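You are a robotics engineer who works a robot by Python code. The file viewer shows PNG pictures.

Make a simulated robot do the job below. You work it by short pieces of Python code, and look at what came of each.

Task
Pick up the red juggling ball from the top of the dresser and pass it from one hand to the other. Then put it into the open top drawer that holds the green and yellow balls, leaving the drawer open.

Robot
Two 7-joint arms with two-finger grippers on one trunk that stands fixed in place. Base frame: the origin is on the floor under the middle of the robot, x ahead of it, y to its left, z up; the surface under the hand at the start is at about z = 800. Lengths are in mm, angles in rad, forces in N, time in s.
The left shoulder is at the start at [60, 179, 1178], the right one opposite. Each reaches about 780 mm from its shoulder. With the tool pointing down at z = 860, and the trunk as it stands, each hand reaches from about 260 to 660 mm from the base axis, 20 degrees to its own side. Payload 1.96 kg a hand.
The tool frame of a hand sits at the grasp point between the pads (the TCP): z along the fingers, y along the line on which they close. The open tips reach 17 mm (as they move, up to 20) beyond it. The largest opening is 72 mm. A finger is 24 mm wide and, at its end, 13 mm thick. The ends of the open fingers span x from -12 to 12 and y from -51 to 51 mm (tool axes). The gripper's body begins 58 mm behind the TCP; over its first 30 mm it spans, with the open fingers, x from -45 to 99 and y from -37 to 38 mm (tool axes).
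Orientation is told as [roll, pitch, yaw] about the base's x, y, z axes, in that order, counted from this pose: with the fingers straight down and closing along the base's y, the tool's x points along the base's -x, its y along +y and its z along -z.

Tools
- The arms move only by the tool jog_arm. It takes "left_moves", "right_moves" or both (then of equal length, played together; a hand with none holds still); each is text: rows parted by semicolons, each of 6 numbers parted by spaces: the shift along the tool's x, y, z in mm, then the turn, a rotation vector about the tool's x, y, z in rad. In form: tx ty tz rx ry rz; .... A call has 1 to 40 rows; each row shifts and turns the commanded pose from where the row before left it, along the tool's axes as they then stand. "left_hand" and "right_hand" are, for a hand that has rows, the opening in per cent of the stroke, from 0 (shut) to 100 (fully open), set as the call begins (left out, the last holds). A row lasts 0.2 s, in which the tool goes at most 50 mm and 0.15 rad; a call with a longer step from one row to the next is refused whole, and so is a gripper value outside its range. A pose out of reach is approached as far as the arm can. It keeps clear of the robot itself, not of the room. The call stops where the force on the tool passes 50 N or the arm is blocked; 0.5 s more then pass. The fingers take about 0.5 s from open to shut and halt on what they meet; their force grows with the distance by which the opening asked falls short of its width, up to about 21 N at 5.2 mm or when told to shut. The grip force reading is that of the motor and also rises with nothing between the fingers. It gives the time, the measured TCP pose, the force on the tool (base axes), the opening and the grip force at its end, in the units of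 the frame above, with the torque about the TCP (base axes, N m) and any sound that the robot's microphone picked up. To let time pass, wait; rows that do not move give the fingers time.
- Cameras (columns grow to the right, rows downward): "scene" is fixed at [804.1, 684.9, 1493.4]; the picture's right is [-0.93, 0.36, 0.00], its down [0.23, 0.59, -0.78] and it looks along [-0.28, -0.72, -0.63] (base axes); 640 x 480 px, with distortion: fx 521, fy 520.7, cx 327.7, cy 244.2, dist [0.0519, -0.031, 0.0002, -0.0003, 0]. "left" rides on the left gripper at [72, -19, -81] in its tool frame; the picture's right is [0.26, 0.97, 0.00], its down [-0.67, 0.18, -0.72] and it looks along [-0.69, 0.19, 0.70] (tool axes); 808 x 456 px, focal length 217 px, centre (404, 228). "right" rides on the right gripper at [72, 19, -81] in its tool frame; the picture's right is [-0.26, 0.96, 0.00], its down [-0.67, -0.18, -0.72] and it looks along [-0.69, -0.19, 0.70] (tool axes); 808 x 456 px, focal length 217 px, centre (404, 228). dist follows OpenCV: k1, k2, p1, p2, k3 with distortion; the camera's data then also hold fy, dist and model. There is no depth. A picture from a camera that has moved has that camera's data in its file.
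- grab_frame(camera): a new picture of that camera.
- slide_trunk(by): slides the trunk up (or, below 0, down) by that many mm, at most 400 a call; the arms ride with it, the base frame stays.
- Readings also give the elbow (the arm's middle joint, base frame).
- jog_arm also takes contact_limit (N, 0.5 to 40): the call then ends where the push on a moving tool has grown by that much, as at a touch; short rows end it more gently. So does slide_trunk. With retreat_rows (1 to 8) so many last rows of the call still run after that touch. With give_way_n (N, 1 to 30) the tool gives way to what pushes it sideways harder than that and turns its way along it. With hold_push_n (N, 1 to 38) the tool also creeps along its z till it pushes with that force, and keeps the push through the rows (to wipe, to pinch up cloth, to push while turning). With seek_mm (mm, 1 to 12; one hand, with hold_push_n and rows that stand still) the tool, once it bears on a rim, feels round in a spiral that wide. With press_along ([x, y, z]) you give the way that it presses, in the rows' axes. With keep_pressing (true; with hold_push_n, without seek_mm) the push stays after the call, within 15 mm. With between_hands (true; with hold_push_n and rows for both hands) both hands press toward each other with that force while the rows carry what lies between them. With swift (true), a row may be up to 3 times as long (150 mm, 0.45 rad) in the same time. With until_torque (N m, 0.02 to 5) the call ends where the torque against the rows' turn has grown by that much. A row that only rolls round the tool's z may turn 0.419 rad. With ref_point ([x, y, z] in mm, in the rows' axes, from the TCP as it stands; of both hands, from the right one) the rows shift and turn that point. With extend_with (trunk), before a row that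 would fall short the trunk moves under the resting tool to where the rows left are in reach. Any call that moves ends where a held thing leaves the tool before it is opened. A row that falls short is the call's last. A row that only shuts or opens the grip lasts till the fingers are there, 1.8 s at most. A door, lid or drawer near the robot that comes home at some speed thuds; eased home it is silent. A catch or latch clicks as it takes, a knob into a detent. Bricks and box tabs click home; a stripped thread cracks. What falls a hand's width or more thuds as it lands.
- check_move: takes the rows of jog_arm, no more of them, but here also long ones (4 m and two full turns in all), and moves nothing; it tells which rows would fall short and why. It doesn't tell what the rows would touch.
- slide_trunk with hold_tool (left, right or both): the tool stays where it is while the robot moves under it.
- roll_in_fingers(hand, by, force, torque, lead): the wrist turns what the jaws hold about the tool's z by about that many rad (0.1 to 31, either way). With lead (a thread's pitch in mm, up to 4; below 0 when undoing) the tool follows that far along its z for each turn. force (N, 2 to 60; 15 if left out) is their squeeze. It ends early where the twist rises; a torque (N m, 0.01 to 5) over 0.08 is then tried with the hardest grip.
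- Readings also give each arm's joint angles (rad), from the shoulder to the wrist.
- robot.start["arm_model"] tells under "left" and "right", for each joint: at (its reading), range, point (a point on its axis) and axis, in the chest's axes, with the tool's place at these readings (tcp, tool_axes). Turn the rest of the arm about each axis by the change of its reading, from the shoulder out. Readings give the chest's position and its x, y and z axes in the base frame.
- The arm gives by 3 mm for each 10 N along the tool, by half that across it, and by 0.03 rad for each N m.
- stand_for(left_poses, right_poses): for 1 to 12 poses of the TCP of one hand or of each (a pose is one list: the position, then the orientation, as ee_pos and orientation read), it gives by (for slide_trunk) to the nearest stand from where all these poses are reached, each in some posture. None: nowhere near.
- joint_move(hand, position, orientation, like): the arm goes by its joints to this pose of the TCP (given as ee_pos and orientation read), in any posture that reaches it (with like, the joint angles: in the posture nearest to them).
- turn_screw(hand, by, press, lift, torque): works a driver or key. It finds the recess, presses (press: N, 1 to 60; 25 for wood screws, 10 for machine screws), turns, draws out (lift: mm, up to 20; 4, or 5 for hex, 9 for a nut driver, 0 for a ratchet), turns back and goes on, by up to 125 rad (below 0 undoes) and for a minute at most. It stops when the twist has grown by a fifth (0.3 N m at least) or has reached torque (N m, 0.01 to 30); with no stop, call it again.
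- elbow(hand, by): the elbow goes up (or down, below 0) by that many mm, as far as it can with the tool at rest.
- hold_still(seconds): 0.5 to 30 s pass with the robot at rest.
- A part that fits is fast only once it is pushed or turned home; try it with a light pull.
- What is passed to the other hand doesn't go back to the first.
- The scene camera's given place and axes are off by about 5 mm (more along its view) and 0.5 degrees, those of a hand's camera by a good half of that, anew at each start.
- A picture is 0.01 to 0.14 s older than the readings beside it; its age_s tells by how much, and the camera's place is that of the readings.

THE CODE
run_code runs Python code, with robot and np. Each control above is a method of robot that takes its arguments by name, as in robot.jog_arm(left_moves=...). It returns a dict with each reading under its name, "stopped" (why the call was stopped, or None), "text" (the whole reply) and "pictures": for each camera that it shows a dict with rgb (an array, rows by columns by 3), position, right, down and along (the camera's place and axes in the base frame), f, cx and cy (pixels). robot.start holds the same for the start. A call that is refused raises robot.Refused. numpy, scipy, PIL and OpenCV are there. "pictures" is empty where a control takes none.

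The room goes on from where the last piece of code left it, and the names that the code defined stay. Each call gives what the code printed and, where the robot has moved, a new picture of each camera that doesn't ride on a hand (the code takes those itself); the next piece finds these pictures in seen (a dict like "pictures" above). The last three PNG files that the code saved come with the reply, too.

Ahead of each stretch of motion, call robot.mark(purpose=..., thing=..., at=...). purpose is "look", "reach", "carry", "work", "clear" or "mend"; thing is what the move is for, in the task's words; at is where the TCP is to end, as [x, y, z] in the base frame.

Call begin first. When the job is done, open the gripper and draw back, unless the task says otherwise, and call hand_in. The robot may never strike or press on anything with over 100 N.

Request:
begin()

```text
The code runs in /workdir/runs/start0.
clock: 0.0
left_ee_pos: [507.1, 105.1, 1043.7]
left_orientation: [0.0, 0.003, 0.002]
left_wrist_force: [-0.4, -0.7, 0.3]
left_wrist_torque: [0.0, -0.03, 0.0]
left_gripper_width: 72.1
left_grasp_force: 0.0
left_joint angles: [-0.147, 0.574, 0.021, 1.613, -0.014, 0.953, 0.173]
left_elbow: [232.7, 151.5, 1386.1]
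right_ee_pos: [398.3, -270.4, 1063.8]
right_orientation: [0.0, 0.001, 0.003]
right_wrist_force: [-0.1, 0.2, -0.2]
right_wrist_torque: [-0.01, 0.01, 0.0]
right_gripper_width: 72.1
right_grasp_force: 0.0
right_joint angles: [0.258, 0.213, -0.005, 2.082, 0.0, 0.845, -0.264]
right_elbow: [148.7, -203.4, 1434.5]
trunk travel left (down, up): [-723.0, 267.0]
chest position: [3.1, -0.9, 1177.1]
chest axes: [[1.0, 0.0004, -0.0019], [-0.0004, 1.0, 0.0004], [0.0019, -0.0004, 1.0]]
at 0 s; pictures: scene
```

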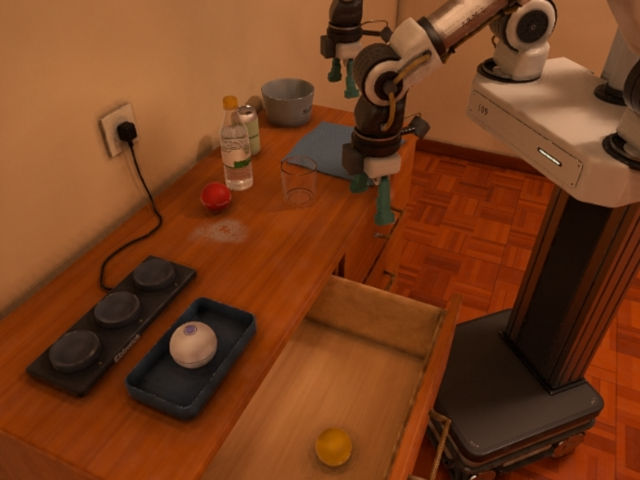

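```python
from PIL import Image
import json
print(robot.start.keys())
print(robot.start['arm_model'])
P={}
for c in ['scene','left','right']:
    r=robot.grab_frame(camera=c)
    p=r['pictures'][c]; P[c]=p
    print(c,{k:v for k,v in p.items() if k!='rgb'})
    im=Image.fromarray(p['rgb']); im=im.resize((im.width*2,im.height*2),Image.LANCZOS); im.save(c+'0.png')
print(r['text'])
```

```text
dict_keys(['stopped', 'text', 'clock', 'left_ee_pos', 'left_orientation', 'left_wrist_force', 'left_wrist_torque', 'left_gripper_width', 'left_grasp_force', 'left_joint angles', 'left_elbow', 'right_ee_pos', 'right_orientation', 'right_wrist_force', 'right_wrist_torque', 'right_gripper_width', 'right_grasp_force', 'right_joint angles', 'right_elbow', 'trunk travel left (down, up)', 'chest position', 'chest axes', 'pictures', 'arm_model'])
{'left': {'at': [-0.14643, 0.57491, 0.02147, 1.61251, -0.01449, 0.9533, 0.17314], 'range': [[-2.25147, 2.25147], [-0.31416, 2.70526], [-2.56563, 2.56563], [0.03491, 2.56563], [-2.86234, 2.86234], [-2.00713, 0.95993], [-3.00197, 3.00197]], 'point': [[58.0, 179.0, -99.6], [57.8, 179.1, 0.4], [101.2, 172.7, 68.5], [231.1, 152.8, 208.5], [331.5, 135.8, 179.0], [502.8, 105.9, 56.2], [503.0, 105.9, -13.8]], 'axis': [[-0.0019, 0.0004, 1.0], [0.1458, 0.9893, -0.0002], [-0.5363, 0.0789, -0.8403], [0.1636, 0.9865, -0.0118], [-0.8049, 0.1404, 0.5766], [0.1718, 0.9851, 0.0], [-0.0029, 0.0005, 1.0]], 'slides': [False, False, False, False, False, False, False], 'tcp': [503.4, 105.8, -131.8], 'tool_axes': [[-1.0, -0.0005, -0.0029], [-0.0005, 1.0, -0.0005], [0.0029, -0.0005, -1.0]]}, 'right': {'at': [0.25831, 0.21293, -0.00541, 2.08183, 0.0, 0.84544, -0.26424], 'range': [[-2.25147, 2.25147], [-0.31416, 2.70526], [-2.56563, 2.56563], [0.03491, 2.56563], [-2.86234, 2.86234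], [-2.00713, 0.95993], [-3.00197, 3.00197]], 'point': [[58.0, -178.1, -99.4], [57.8, -178.0, 0.6], [74.2, -182.4, 79.8], [145.1, -201.3, 257.3], [239.7, -226.9, 217.0], [393.9, -268.6, 76.3], [394.1, -268.8, 6.3]], 'axis': [[0.0019, -0.0004, -1.0], [0.2554, 0.9668, 0.0001], [0.2025, -0.0536, 0.9778], [0.2605, 0.9655, -0.0011], [0.7243, -0.1962, -0.661], [0.2605, 0.9655, -0.001], [0.0028, -0.0018, -1.0]], 'slides': [False, False, False, False, False, False, False], 'tcp': [394.4, -269.0, -111.7], 'tool_axes': [[-1.0, -0.0007, -0.0028], [-0.0007, 1.0, -0.0018], [0.0028, -0.0018, -1.0]]}}
scene {'position': array([ 804.1,  684.9, 1493.4]), 'right': array([-0.9322,  0.3619,  0.    ]), 'down': array([ 0.2275,  0.5861, -0.7776]), 'along': array([-0.2814, -0.7249, -0.6287]), 'f': 521.0, 'cx': 327.7, 'cy': 244.2, 'fy': 520.7, 'dist': array([ 0.0519, -0.031 ,  0.0002, -0.0003,  0.    ]), 'model': 'radial', 'age_s': 0.028}
left {'position': array([ 435.6,   86.9, 1124.1]), 'right': array([-2.632e-01,  9.647e-01,  8.000e-04]), 'down': array([0.6748, 0.1835, 0.7148]), 'along': array([ 0.6894,  0.1886, -0.6994]), 'f': 217.3, 'cx': 404.0, 'cy': 228.0, 'age_s': 0.046}
right {'position': array([ 327.1, -250.7, 1146.3]), 'right': array([ 0.2598,  0.9656, -0.002 ]), 'down': array([ 0.6752, -0.1802,  0.7153]), 'along': array([ 0.6903, -0.1871, -0.6988]), 'f': 217.3, 'cx': 404.0, 'cy': 228.0, 'age_s': 0.051}
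taken
at 0 s; pictures: scene0.png, left0.png, right0.png
```

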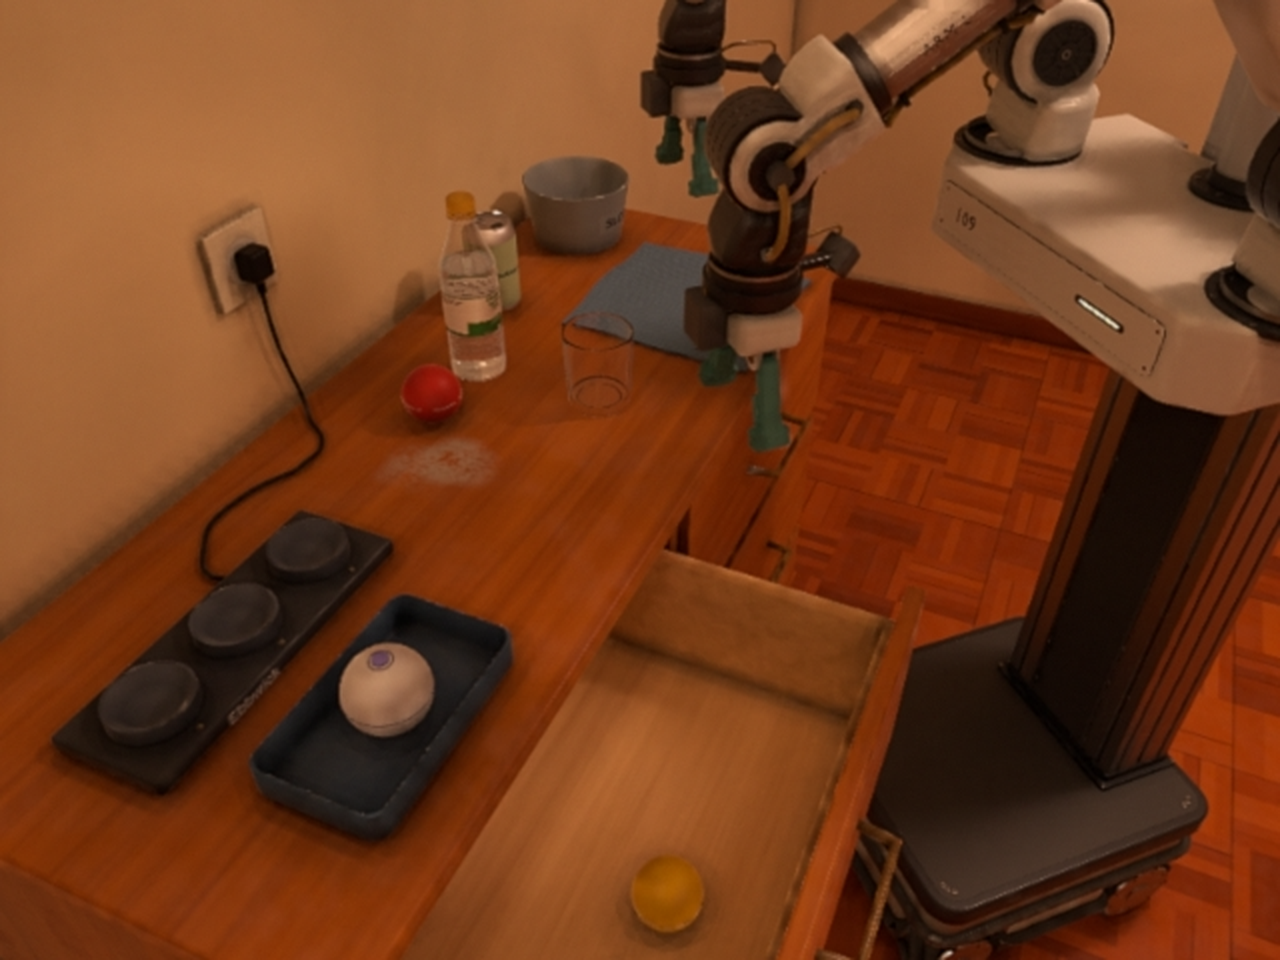

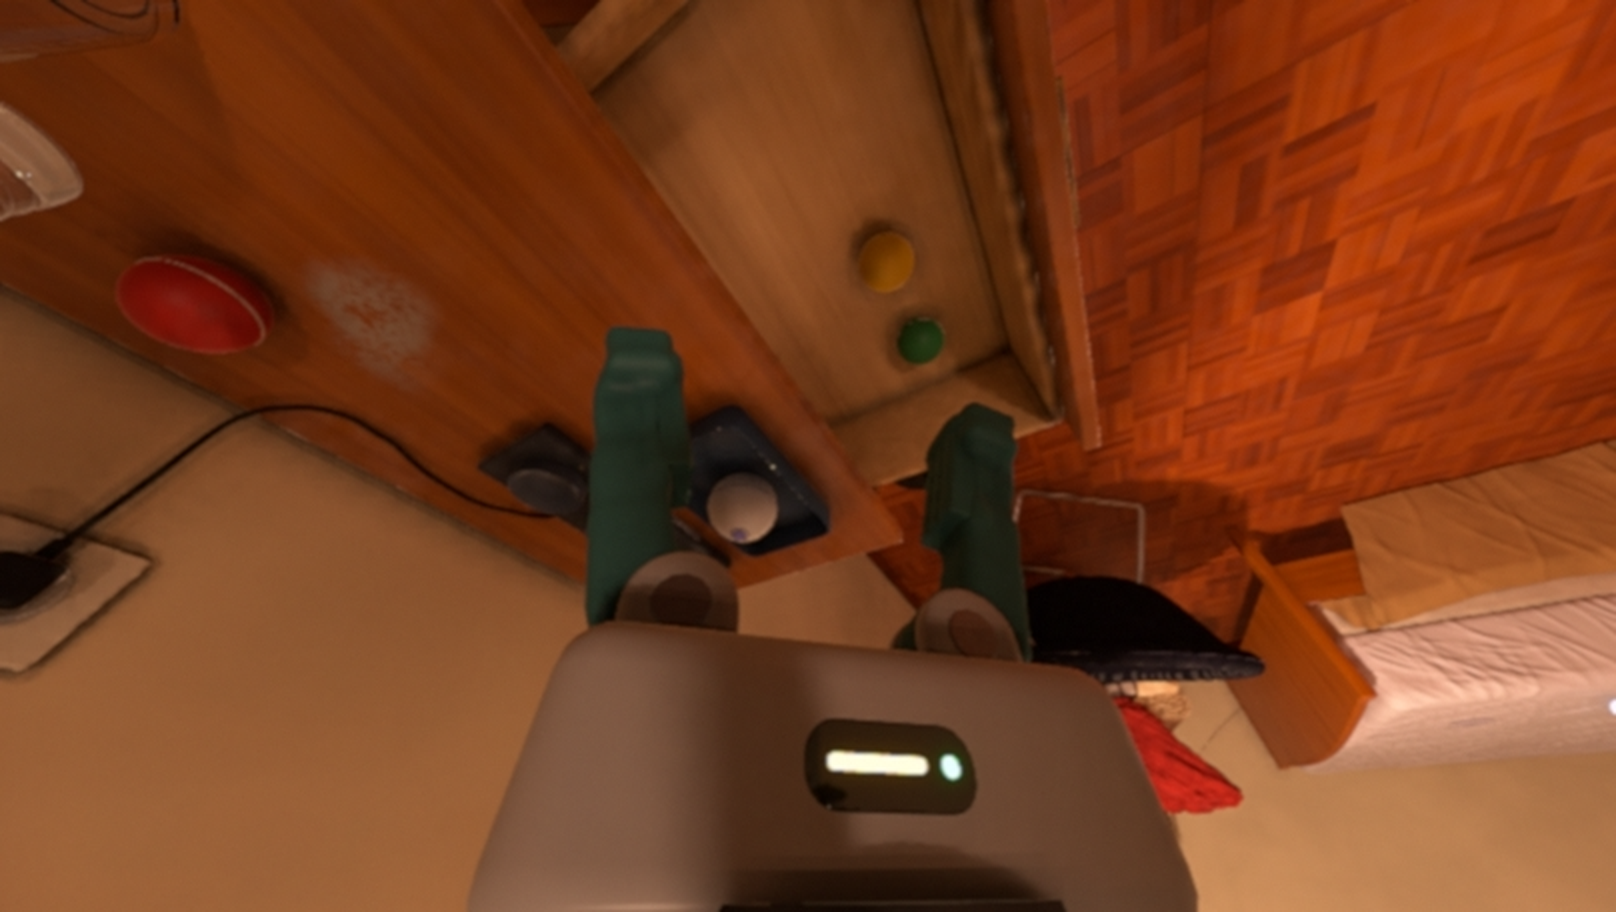

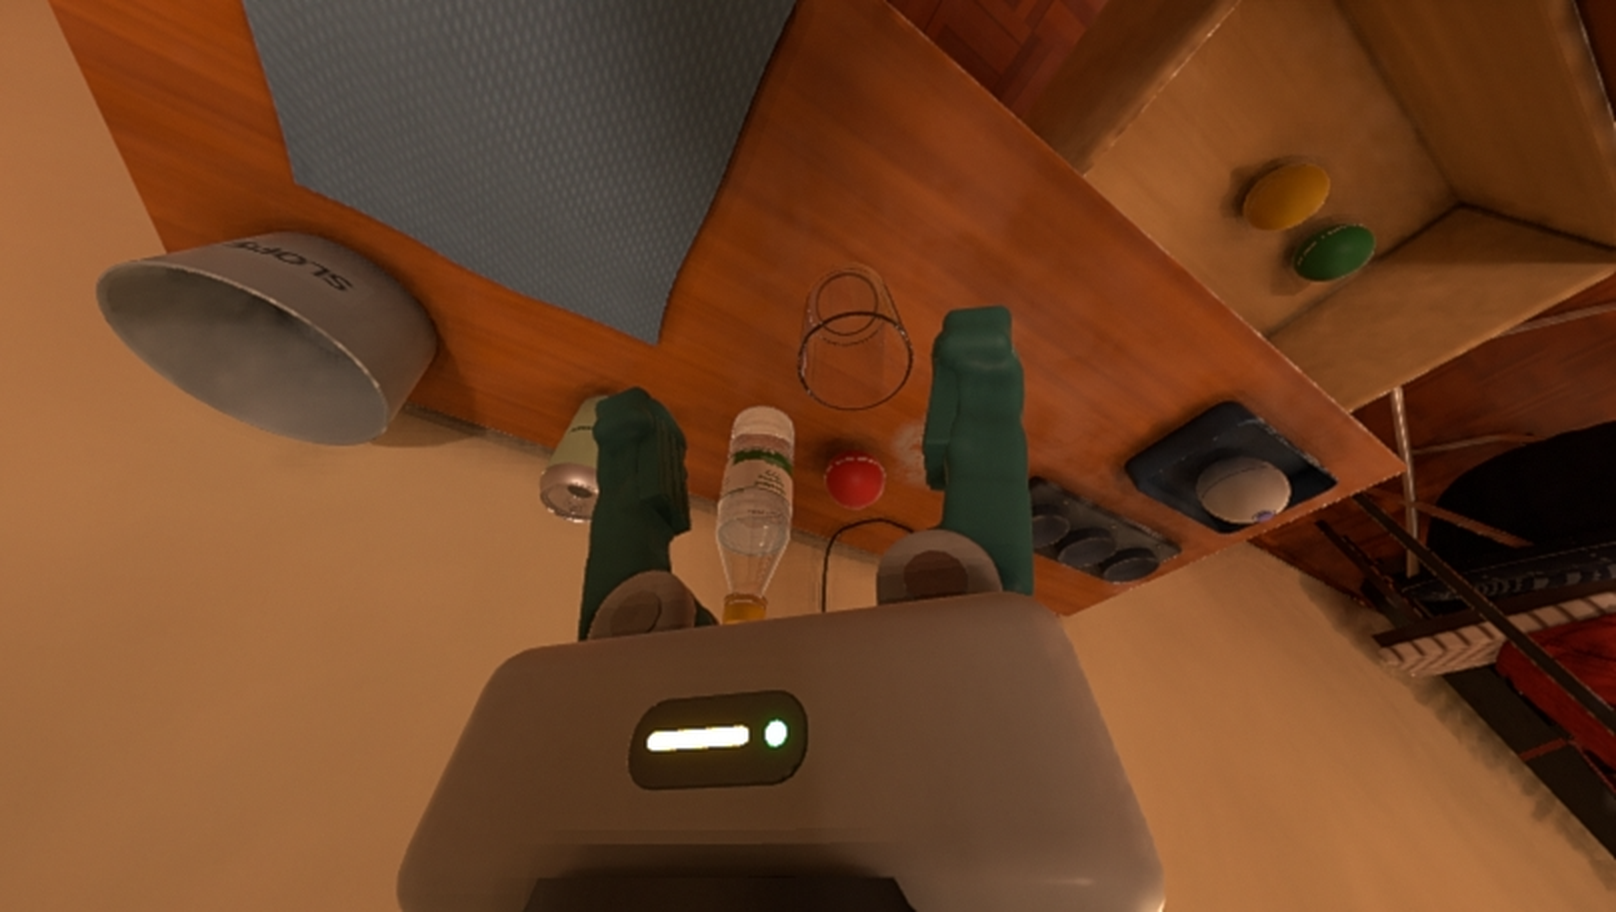

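```python
import cv2
from scipy.spatial.transform import Rotation as Rot
from scipy.optimize import least_squares
def ray(p,u,v):
    if 'dist' in p and p.get('dist') is not None:
        K=np.array([[p['f'],0,p['cx']],[0,p.get('fy',p['f']),p['cy']],[0,0,1]])
        x,y=cv2.undistortPoints(np.array([[[u,v]]],float),K,np.array(p['dist'],float))[0,0]
    else:
        x,y=(u-p['cx'])/p['f'],(v-p['cy'])/p['f']
    d=x*np.array(p['right'])+y*np.array(p['down'])+np.array(p['along'])
    return np.array(p['position'],float),d/np.linalg.norm(d)
def proj(p,X):
    d=np.array(X,float)-p['position']
    c=np.array([d@p['right'],d@p['down'],d@p['along']])
    x,y=c[0]/c[2],c[1]/c[2]
    if p.get('dist') is not None:
        k1,k2,p1,p2,k3=p['dist']; r2=x*x+y*y; s=1+k1*r2+k2*r2*r2+k3*r2**3
        x,y=x*s+2*p1*x*y+p2*(r2+2*x*x),y*s+p1*(r2+2*y*y)+2*p2*x*y
    return np.array([p['cx']+p['f']*x,p['cy']+p.get('fy',p['f'])*y])
def tri(*rays):
    A=np.zeros((3,3));b=np.zeros(3)
    for o,d in rays:
        M=np.eye(3)-np.outer(d,d);A+=M;b+=M@o
    X=np.linalg.solve(A,b)
    return X,[round(float(np.linalg.norm(np.cross(X-o,d))),1) for o,d in rays]
def onz(p,u,v,z):
    o,d=ray(p,u,v);return o+d*(z-o[2])/d[2]
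def R2(c,u,v): return ray(P[c],u/2-.25,v/2-.25)
np.set_printoptions(precision=1,suppress=True)
print('red',tri(R2('scene',432,393),R2('left',190,303),R2('right',855,480)))
print('yellow',tri(R2('scene',667,893),R2('left',886,261),R2('right',1285,196)))
print('green',tri(R2('left',921,341),R2('right',1334,253)))
print('white',tri(R2('scene',387,689),R2('left',742,508),R2('right',1243,490)))
print('cap',tri(R2('scene',460,200),R2('right',744,612)))
print('glass top',tri(R2('scene',598,330),R2('right',855,360)))
print('glass bot',tri(R2('scene',600,394),R2('right',848,304)))
def crop(c,box,s,name,src=None):
    im=Image.fromarray((src or P[c])['rgb']).crop(box); im=im.resize((im.width*s,im.height*s),Image.BICUBIC); im.save(name)
crop('scene',(180,160,260,230),12,'a.png')
crop('left',(40,110,160,200),8,'b.png')
crop('right',(390,210,470,270),12,'c.png')
```

```text
red (array([ 683.8, -295.9,  841.3]), [11.7, 7.5, 5.6])
yellow (array([605.5, 219.7, 609.2]), [7.7, 7.2, 6.7])
green (array([698.8, 321.1, 590.1]), [2.0, 2.0])
white (array([801.4, 109.1, 847.4]), [8.8, 6.2, 5.7])
cap (array([ 610.6, -379.9, 1018.2]), [12.4, 12.4])
glass top (array([ 495.4, -267.4,  904.5]), [8.0, 8.0])
glass bot (array([ 496.7, -266.8,  822.3]), [7.2, 7.2])
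at 0 s; pictures: a.png, b.png, c.png
```

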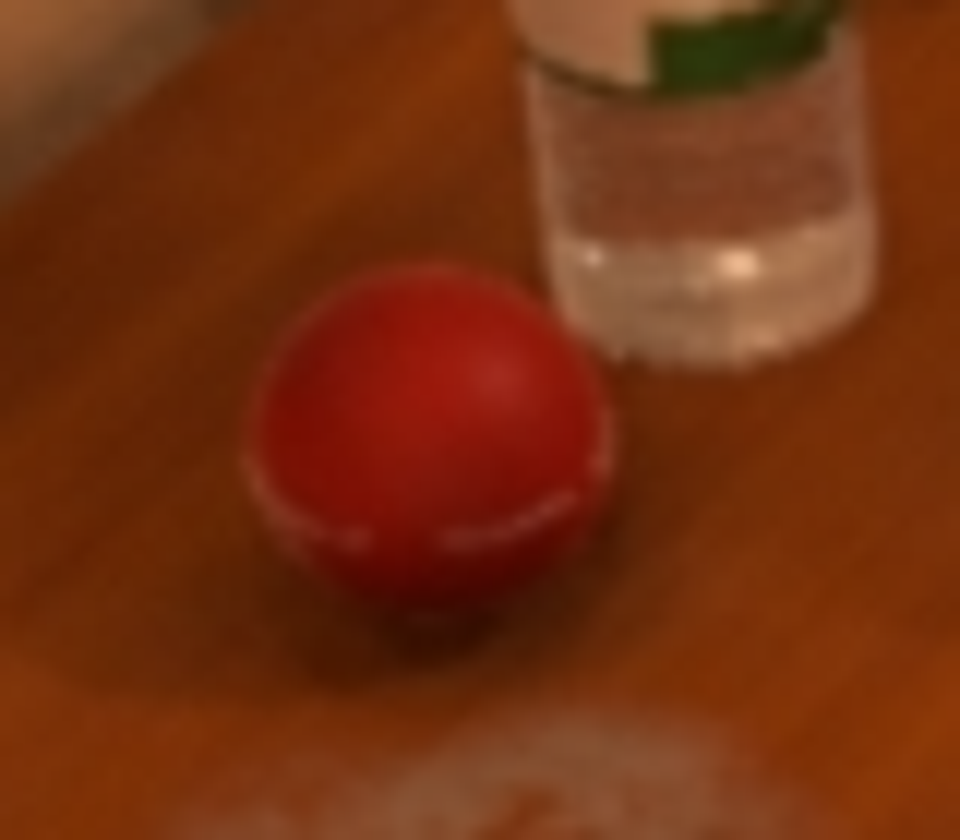

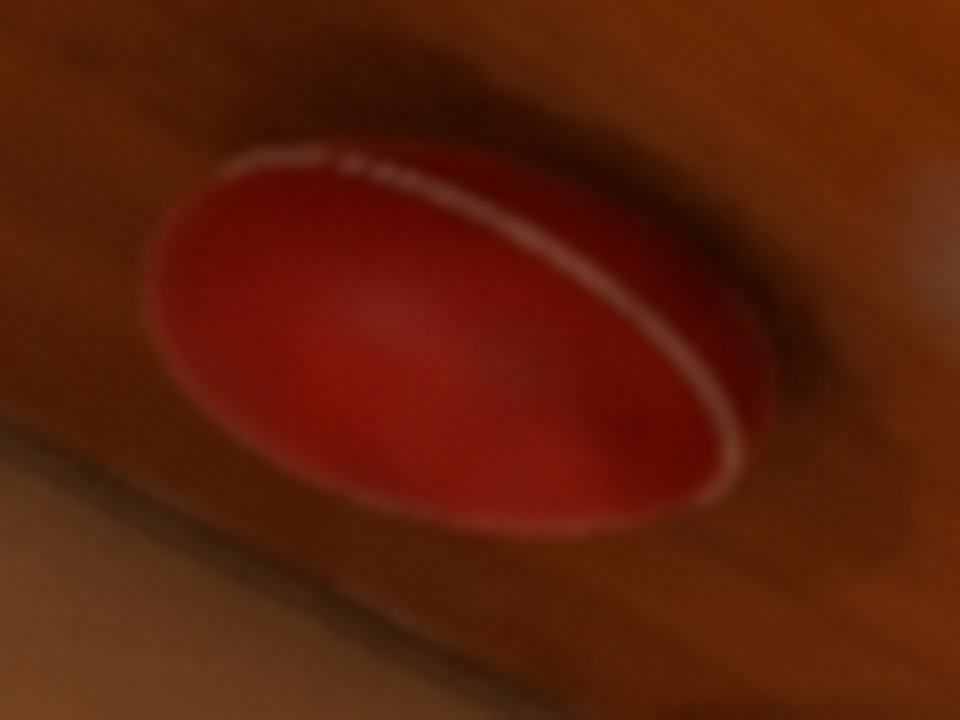

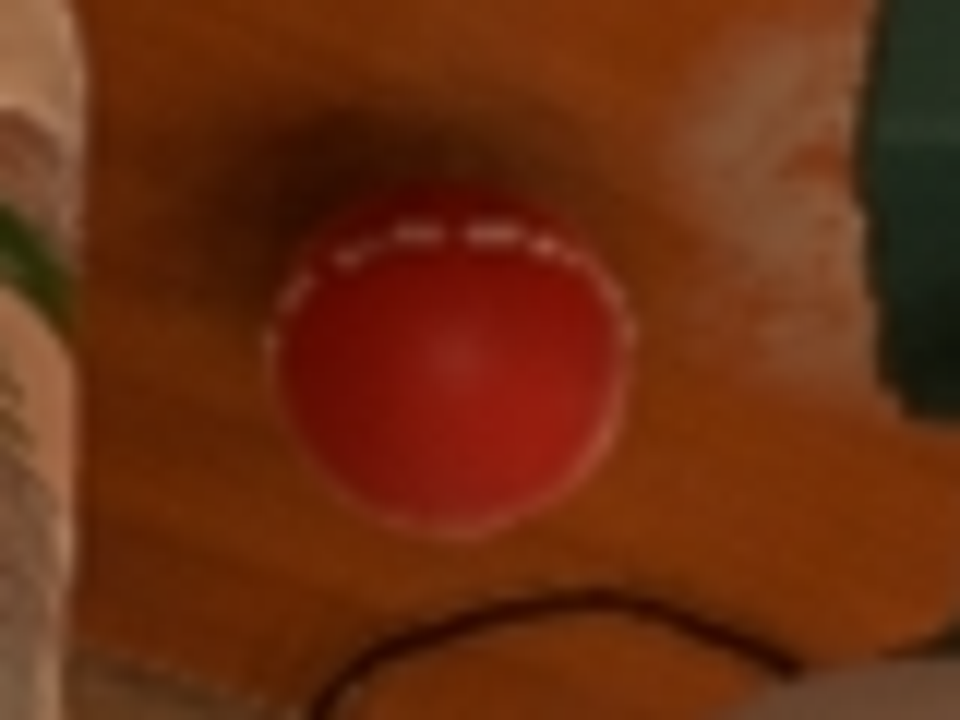

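```python
def fit_cone(p,pts):
    D=np.array([ray(p,u,v)[1] for u,v in pts])
    n=np.linalg.lstsq(D,np.ones(len(D)),rcond=None)[0]
    ax=n/np.linalg.norm(n); ang=np.arccos(np.clip(D@ax,-1,1))
    return ax,ang.mean(),ang.std()
def uncrop(box,s,pts): return [(box[0]+(x+.5)/s-.5,box[1]+(y+.5)/s-.5) for x,y in pts]
sil={'scene':uncrop((180,160),12,[(430,262),(245,440),(615,440),(300,312),(560,312),(430,615),(310,570),(555,565)]),
'left':uncrop((40,110),8,[(143,290),(220,165),(380,138),(600,205),(772,400),(715,497),(550,535),(330,492),(200,400)]),
'right':uncrop((390,210),12,[(268,360),(632,350),(450,182),(450,537),(325,490),(580,485),(325,235),(575,232)])}
cones={}
for c in sil:
    ax,a,s=fit_cone(P[c],sil[c]); cones[c]=(P[c]['position'],ax,a); print(c,np.degrees(a),np.degrees(s))
X,res=tri(*[(o,d) for o,d,a in cones.values()]);print(X,res)
for c,(o,d,a) in cones.items(): print(c,'diam',2*np.linalg.norm(X-o)*np.sin(a))
X2,res=tri(cones['left'][:2],cones['right'][:2]);print(X2,res)
crop('scene',(280,240,480,480),5,'a.png')
crop('left',(240,0,600,300),4,'b.png')
crop('right',(480,0,808,280),4,'c.png')
```

```text
scene 1.5783385037920619 0.020896614084783126
left 3.4434214085913286 0.08404265364912358
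right 3.896509379114225 0.03932986334404166
[ 685.3 -295.5  840.2] [13.3, 10.0, 6.0]
scene diam 65.22600686763431
left diam 64.59525636986152
right diam 64.32307872304504
[ 693.2 -296.7  826.4] [1.0, 1.0]
at 0 s; pictures: a.png, b.png, c.png
```

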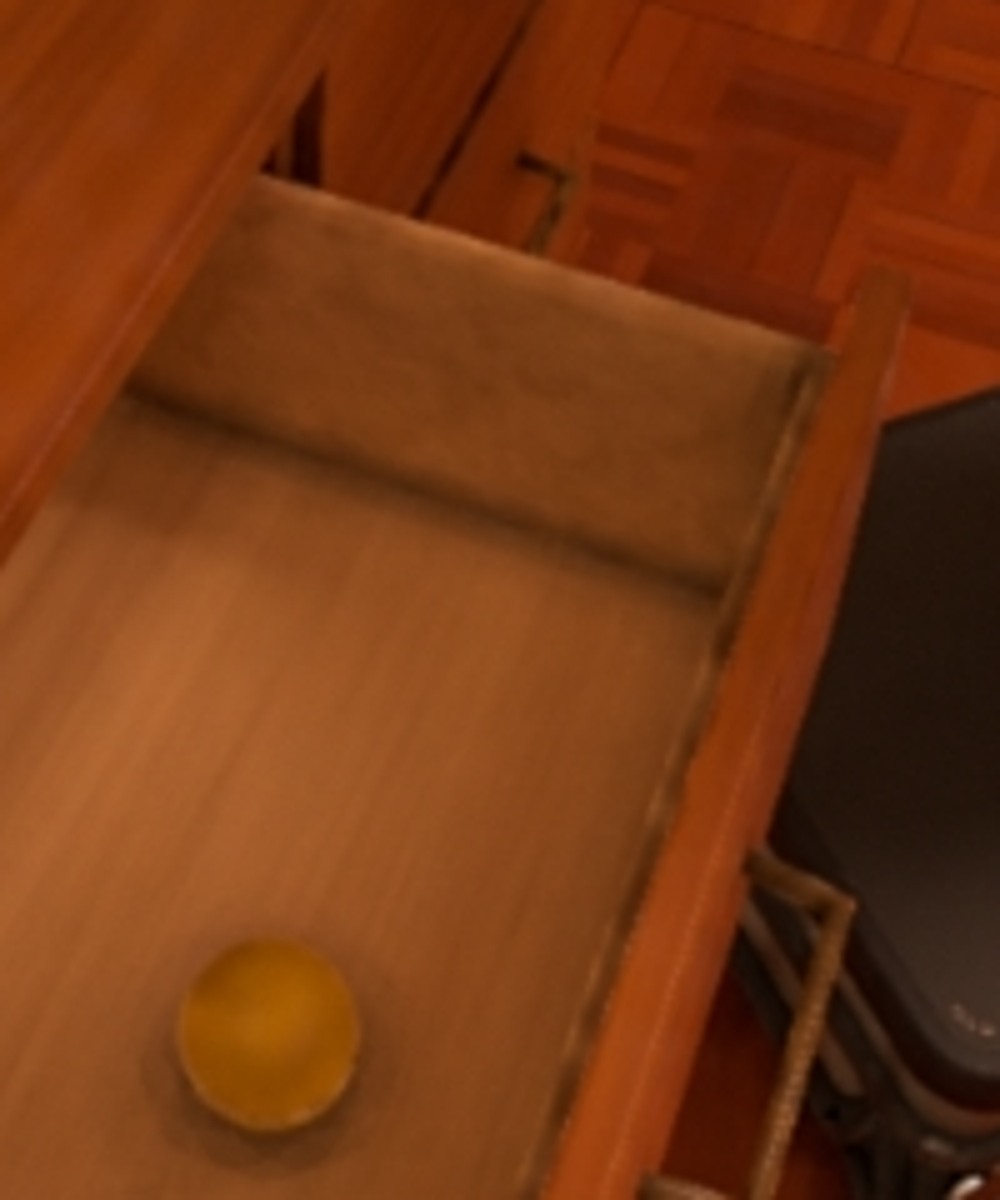

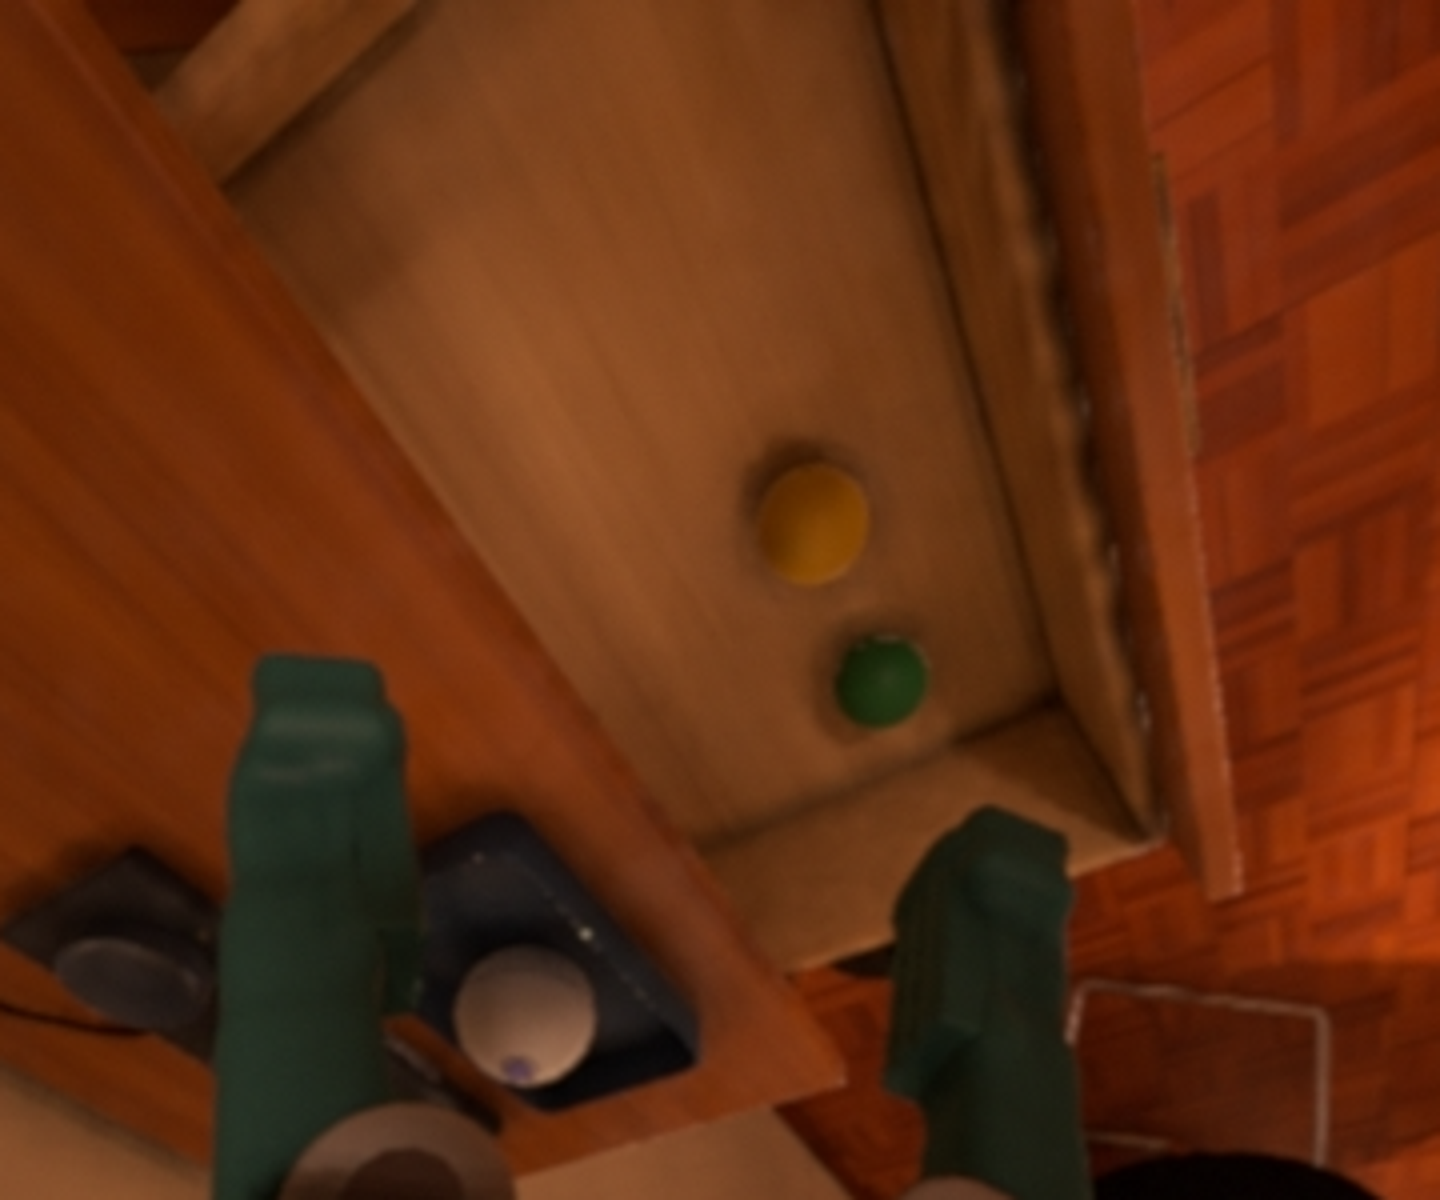

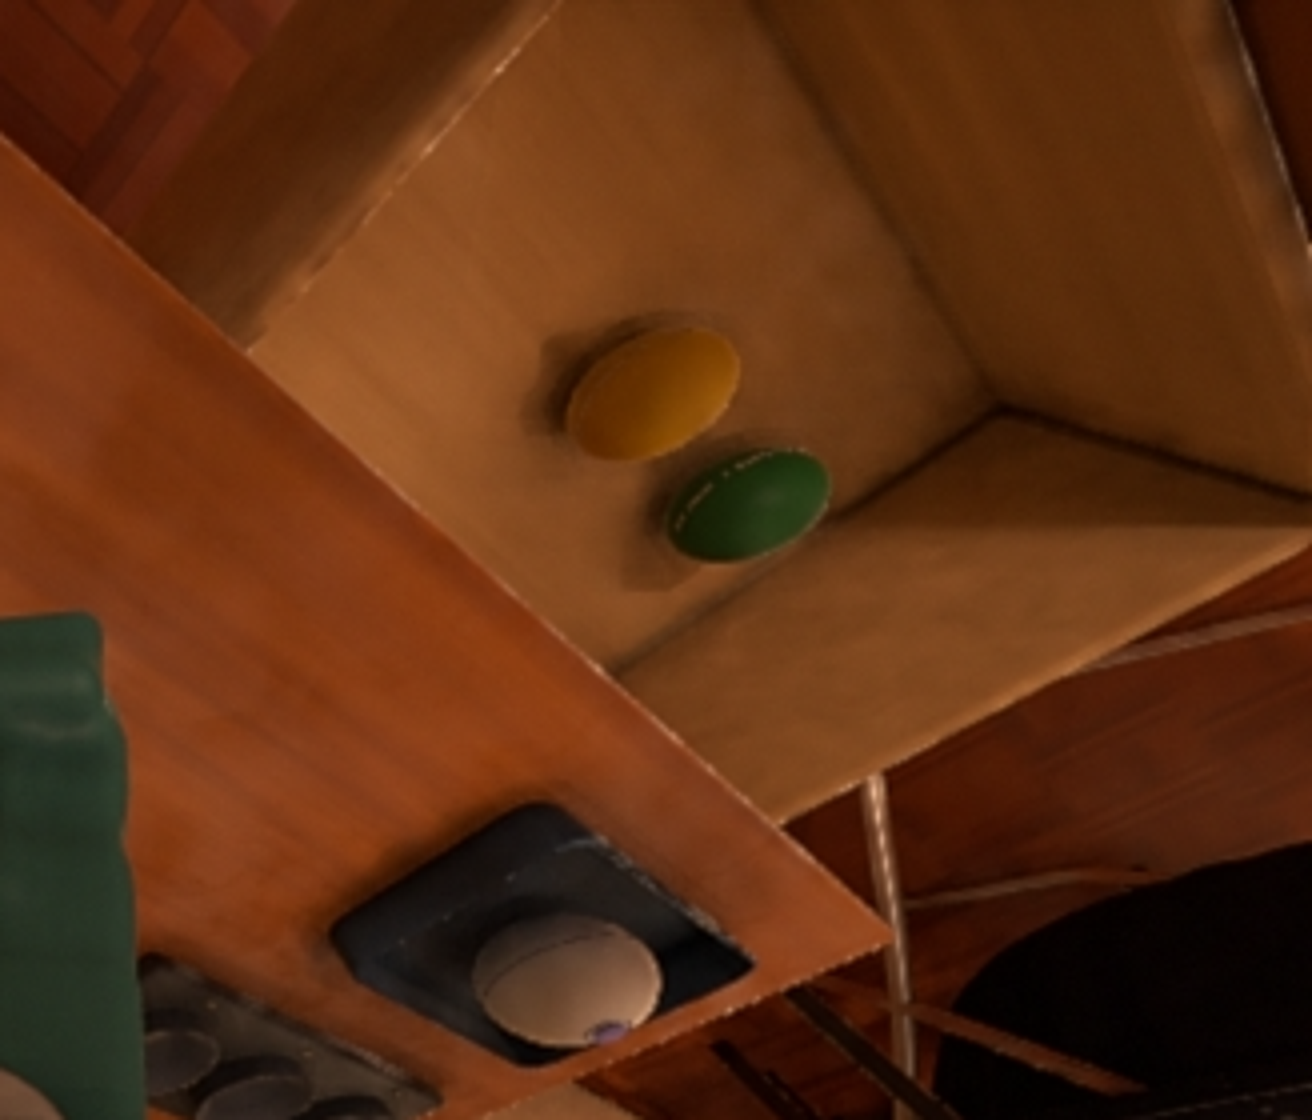

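```python
def U(box,s,x,y): return uncrop(box,s,[(x,y)])[0]
def H(x,y): return (x/2-.25,y/2-.25)
def cone_px(c,pts):
    ax,a,s=fit_cone(P[c],pts); return tuple(proj(P[c],P[c]['position']+ax*500)),a
Lb=(240,0);Rb=(480,0);Sb=(280,240)
yl=cone_px('left',uncrop(Lb,4,[(758,530),(868,520),(815,463),(810,585),(775,485),(852,565)]))
yr=cone_px('right',uncrop(Rb,4,[(566,420),(740,368),(690,326),(615,461),(610,355),(700,430)]))
ys=cone_px('scene',uncrop(Sb,5,[(178,1030),(360,1030),(270,937),(268,1132)]))
gl=cone_px('left',uncrop(Lb,4,[(836,685),(929,678),(885,634),(880,729)]))
gr=cone_px('right',uncrop(Rb,4,[(666,525),(831,487),(785,449),(718,563)]))
obs={
'red':{c:tuple(proj(P[c],o+d*500)) for c,(o,d,a) in cones.items()},
'yellow':{'left':yl[0],'right':yr[0],'scene':ys[0]},
'green':{'left':gl[0],'right':gr[0]},
'whitedot':{'left':U(Lb,4,517,1070),'right':U(Rb,4,607,1033),'scene':H(380,659)},
'white':{'left':U(Lb,4,526,1016),'right':U(Rb,4,566,980),'scene':H(387,689)},
'topcorner':{'left':U(Lb,4,846,1084),'right':U(Rb,4,889,941)},
'floorcorner':{'left':U(Lb,4,1058,698),'right':U(Rb,4,1003,408)},
'cap':{'scene':H(460,203),'right':H(744,612)},
'glasstop':{'scene':H(598,330),'right':H(855,360)},
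'glassbot':{'scene':H(600,394),'right':H(848,304)},
'cloth':{'scene':H(563,321),'right':H(657,345)},
'cloth2':{'scene':H(645,243),'right':H(294,181)},
'cantop':{'scene':H(492,221),'right':H(574,493)},
'plate':{'scene':H(301,512),'left':H(480,466)},
}
def adj(p,v):
    R=Rot.from_rotvec(v[3:]).as_matrix(); q=dict(p); q['position']=p['position']+v[:3]
    for k in ['right','down','along']: q[k]=R@p[k]
    return q
names=list(obs); cams=['scene','left','right']
X0=np.array([tri(*[ray(P[c],*uv) for c,uv in obs[n].items()])[0] for n in names])
def resid(v):
    Q={c:adj(P[c],v[6*i:6*i+6]) for i,c in enumerate(cams)}; X=v[18:].reshape(-1,3); r=[]
    for n,x in zip(names,X):
        for c,uv in obs[n].items(): r+=list((proj(Q[c],x)-uv)/0.7)
    for i,c in enumerate(cams):
        s=(6,0.009) if c=='scene' else (2.5,0.005)
        r+=list(v[6*i:6*i+3]/s[0])+list(v[6*i+3:6*i+6]/s[1])
    return np.array(r)
sol=least_squares(resid,np.r_[np.zeros(18),X0.ravel()],x_scale='jac',loss='soft_l1')
for i,c in enumerate(cams): print(c,sol.x[6*i:6*i+3],np.degrees(sol.x[6*i+3:6*i+6]).round(2).tolist())
Q={c:adj(P[c],sol.x[6*i:6*i+6]) for i,c in enumerate(cams)}
W=dict(zip(names,sol.x[18:].reshape(-1,3)))
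for n in names: print(n,W[n],[round(float(np.linalg.norm(proj(Q[c],W[n])-uv)),1) for c,uv in obs[n].items()])
for c,(o,d,a) in cones.items(): print(c,'diam',2*np.linalg.norm(W['red']-Q[c]['position'])*np.sin(a))
for c,y in [('left',yl),('right',yr),('scene',ys)]: print('yellow',2*np.linalg.norm(W['yellow']-Q[c]['position'])*np.sin(y[1]))
for c,y in [('left',gl),('right',gr)]: print('green',2*np.linalg.norm(W['green']-Q[c]['position'])*np.sin(y[1]))
```

```text
scene [ 1.   3.5 -0.9] [0.99, -0.03, 0.15]
left [-1.1 -1.5 -0.1] [-0.08, 0.08, -0.03]
right [0.9 0.8 0.3] [0.03, -0.11, -0.08]
red [ 689.8 -295.4  829.7] [0.5, 0.1, 0.3]
yellow [611.1 229.2 594.9] [0.1, 0.2, 0.2]
green [696.6 315.5 595. ] [0.1, 0.1]
whitedot [808.3 113.4 873. ] [0.2, 0.6, 0.4]
white [808.2 114.9 838.7] [0.2, 0.0, 0.1]
topcorner [888.8 342.3 791.7] [0.3, 0.3]
floorcorner [684.5 453.5 573.1] [0.4, 0.3]
cap [ 617.2 -378.2 1004. ] [0.1, 0.1]
glasstop [ 501.6 -263.7  886.4] [0.8, 0.4]
glassbot [ 502.5 -263.5  801.5] [0.5, 0.3]
cloth [ 495.2 -436.9  801.4] [0.3, 0.2]
cloth2 [ 313.9 -626.4  789.7] [0.9, 0.3]
cantop [ 555.  -520.6  908.9] [0.3, 0.2]
plate [ 848.1 -161.4  810.3] [0.2, 0.2]
scene diam 65.65565367984419
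left diam 65.43888909024734
right diam 65.65811526922312
yellow 65.36551164529706
yellow 64.86386700452728
yellow 66.04227364178895
green 62.0529901466777
green 64.03632935662053
at 0 s; pictures: none, as the robot has not moved
```

```python
zt=797
print('dresser front edge')
for c,uv in [('left',U(Lb,4,846,1084)),('left',U(Lb,4,220,190)),('left',U(Lb,4,550,640)),('right',U(Rb,4,0,135)),('right',U(Rb,4,889,941)),('right',H(886,0))]: print(c,onz(Q[c],*uv,zt))
print('wall edge')
for c,uv in [('scene',H(0,640)),('scene',H(250,440)),('scene',H(440,295)),('left',H(0,285)),('left',H(580,580))]: print(c,onz(Q[c],*uv,zt))
print('drawer floor')
for c,uv in [('left',U(Lb,4,1058,698)),('left',U(Lb,4,875,0)),('left',U(Lb,4,700,850)),('left',U(Lb,4,225,185)),('left',U(Lb,4,425,10)),('scene',U(Sb,5,130,390)),('scene',U(Sb,5,720,592)),('right',U(Rb,4,1003,408)),('right',U(Rb,4,750,0))]: print(c,onz(Q[c],*uv,564))
for z in (720,740,760,780):
    print('z',z)
    for n,c,uv in [('side top','scene',U(Sb,5,260,177)),('side top','scene',U(Sb,5,825,350)),('side top','right',U(Rb,4,250,350)),('side top','right',U(Rb,4,560,0)),('front','scene',U(Sb,5,865,268)),('front','scene',U(Sb,5,545,1200)),('front','left',U(Lb,4,1208,900)),('front','left',U(Lb,4,1075,0))]: print('  ',n,c,onz(Q[c],*uv,z))
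print('bottle base',onz(Q['scene'],*H(479,362),zt),onz(Q['right'],*H(764,425),zt))
print('glass r',np.linalg.norm(onz(Q['right'],*H(798,360),886)-onz(Q['right'],*H(913,360),886))/2)
print('bottle r',np.linalg.norm(onz(Q['scene'],*H(441,280),920)-onz(Q['scene'],*H(498,275),920))/2)
crop('scene',(300,0,460,240),5,'a.png')
```

```text
dresser front edge
left [880.1 337.7 797. ]
left [499.7 -28.6 797. ]
left [614.2  89.  797. ]
right [ 374.7 -168.9  797. ]
right [881.5 334.  797. ]
right [ 335.3 -207.8  797. ]
wall edge
scene [1110.3  -96.8  797. ]
scene [ 886.4 -320.5  797. ]
scene [ 626.3 -563.2  797. ]
left [ 737.7 -474.   797. ]
left [1103.7  -90.4  797. ]
drawer floor
left [689.7 459.5 564. ]
left [400.7 176.2 564. ]
left [900.4 249.8 564. ]
left [ 543.5 -107.4  564. ]
left [456.4 -16.3 564. ]
scene [ 547.7 -111.   564. ]
scene [343.9  92.5 564. ]
right [689.3 464.1 564. ]
right [448.3 220.2 564. ]
z 720
   side top scene [498.2 -72.6 720. ]
   side top scene [322.8 101.6 720. ]
   side top right [482.4 -50.6 720. ]
   side top right [399.3  32.4 720. ]
   front scene [283.2  67.2 720. ]
   front scene [580.7 371.  720. ]
   front left [724.9 536.9 720. ]
   front left [393.3 212.8 720. ]
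z 740
   side top scene [506.2 -52.9 740. ]
   side top scene [335.3 116.8 740. ]
   side top right [475.1 -59.9 740. ]
   side top right [396.   19.2 740. ]
   front scene [296.7  83.3 740. ]
   front scene [586.5 379.2 740. ]
   front left [710.5 514.5 740. ]
   front left [395.4 206.5 740. ]
z 760
   side top scene [514.1 -33.2 760. ]
   side top scene [347.8 132.  760. ]
   side top right [467.9 -69.3 760. ]
   side top right [392.6   5.9 760. ]
   front scene [310.2  99.4 760. ]
   front scene [592.3 387.4 760. ]
   front left [696.1 492.2 760. ]
   front left [397.4 200.2 760. ]
z 780
   side top scene [522.1 -13.5 780. ]
   side top scene [360.2 147.2 780. ]
   side top right [460.6 -78.6 780. ]
   side top right [389.3  -7.3 780. ]
   front scene [323.7 115.5 780. ]
   front scene [598.1 395.6 780. ]
   front left [681.8 469.8 780. ]
   front left [399.4 193.8 780. ]
bottle base [ 616.8 -386.5  797. ] [ 615.3 -377.5  797. ]
glass r 40.23600169885802
bottle r 31.68617077195792
at 0 s; pictures: a.png
```

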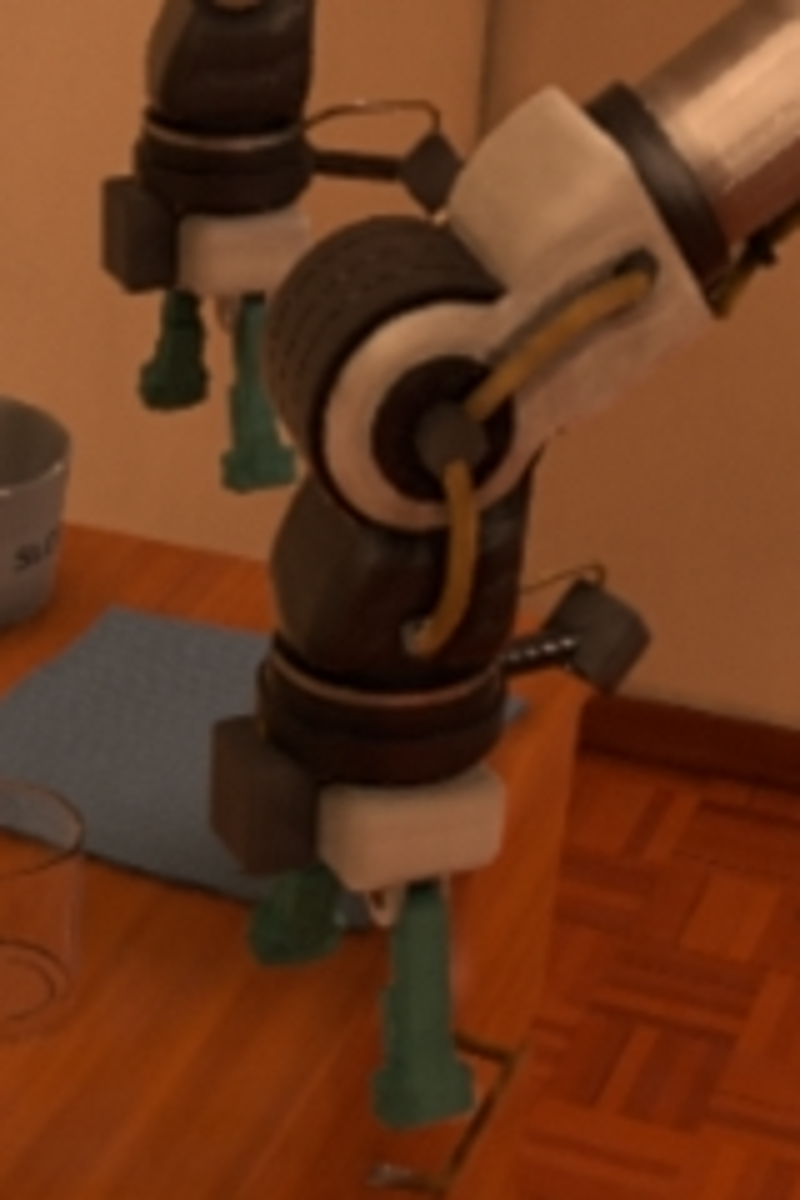

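```python
from scipy.spatial.transform import Slerp
from scipy.interpolate import CubicSpline, PchipInterpolator
np.set_printoptions(precision=2,suppress=True,linewidth=150)
R0=np.diag([-1.,1,-1])
def Rof(o): return Rot.from_euler('xyz',o).as_matrix()@R0
def Oof(R): return Rot.from_matrix(R@R0).as_euler('xyz')
def pose(r,h): return np.array(r[h+'_ee_pos'],float),Rof(r[h+'_orientation'])
def tilt(t,az): return Rof([0,-np.radians(t),np.radians(az)])
def frame(z,x):
    z=np.array(z,float);z/=np.linalg.norm(z);x=np.array(x,float);x-=z*(x@z);x/=np.linalg.norm(x);return np.c_[x,np.cross(z,x),z]
def rows(start,poses):
    p,R=start;out=[]
    for q,S in poses:
        t=R.T@(q-p);w=Rot.from_matrix(R.T@S).as_rotvec()
        out.append('%.2f %.2f %.2f %.5f %.5f %.5f'%(*t,*w));p,R=q,S
    return '; '.join(out)
print(tilt(30,-30))
S=robot.start
ball=W['red'].copy()
up=np.array([0,0,100.])
for t,az in [(25,-30),(30,-30),(35,-30),(30,-20)]:
    Rg=tilt(t,az)
    print(t,az,robot.stand_for(right_poses=[list(ball)+list(Oof(Rg))])['text'])
Rg=tilt(30,-30)
pre=ball-Rg[:,2]*120
Hc=np.array([430,-20,1000.])
Rr=frame([0,1,0],[-1,0,0]); Rl=frame([0,-1,0],[0,0,1])
r=robot.check_move(right_moves=rows(pose(S,'right'),[(pre+up,Rg),(ball+up,Rg),(pre+up+[0,0,40],Rg),(Hc+up,Rr),(Hc+up+[0,-90,0],Rr)]))
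print(r)
Rd=tilt(0,45); D=np.array([523,141,597.])
r=robot.check_move(left_moves=rows(pose(S,'left'),[(Hc+up+[0,110,0],Rl),(Hc+up,Rl),(D+up+[0,0,280],Rd),(D+up,Rd)]))
print(r)
```

```text
[[-0.75  0.5   0.43]
 [ 0.43  0.87 -0.25]
 [-0.5  -0.   -0.87]]
25 -30 by: None
30 -30 by: -200.0
35 -30 by: -200.0
30 -20 by: -200.0
{'stopped': None, 'text': 'right hand would fall short: row 5 (row 5: joint 6 at its end (1 is at the shoulder); short by 12.0 mm and 0.0 rad; another posture of the arm reaches the last pose; with extend_with the robot looks for a place from which the rows are in reach)', 'right hand would fall short': 'row 5 (row 5: joint 6 at its end (1 is at the shoulder); short by 12.0 mm and 0.0 rad; another posture of the arm reaches the last pose; with extend_with the robot looks for a place from which the rows are in reach)', 'pictures': {}}
{'stopped': None, 'text': 'left hand would fall short: row 1, 2, 3 (row 1: joint 6 at its end (1 is at the shoulder); short by 94.0 mm and 2.042 rad; another posture of the arm reaches the last pose; with extend_with the robot looks for a place from which the rows are in reach)', 'left hand would fall short': 'row 1, 2, 3 (row 1: joint 6 at its end (1 is at the shoulder); short by 94.0 mm and 2.042 rad; another posture of the arm reaches the last pose; with extend_with the robot looks for a place from which the rows are in reach)', 'pictures': {}}
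at 0 s; pictures: scene
```

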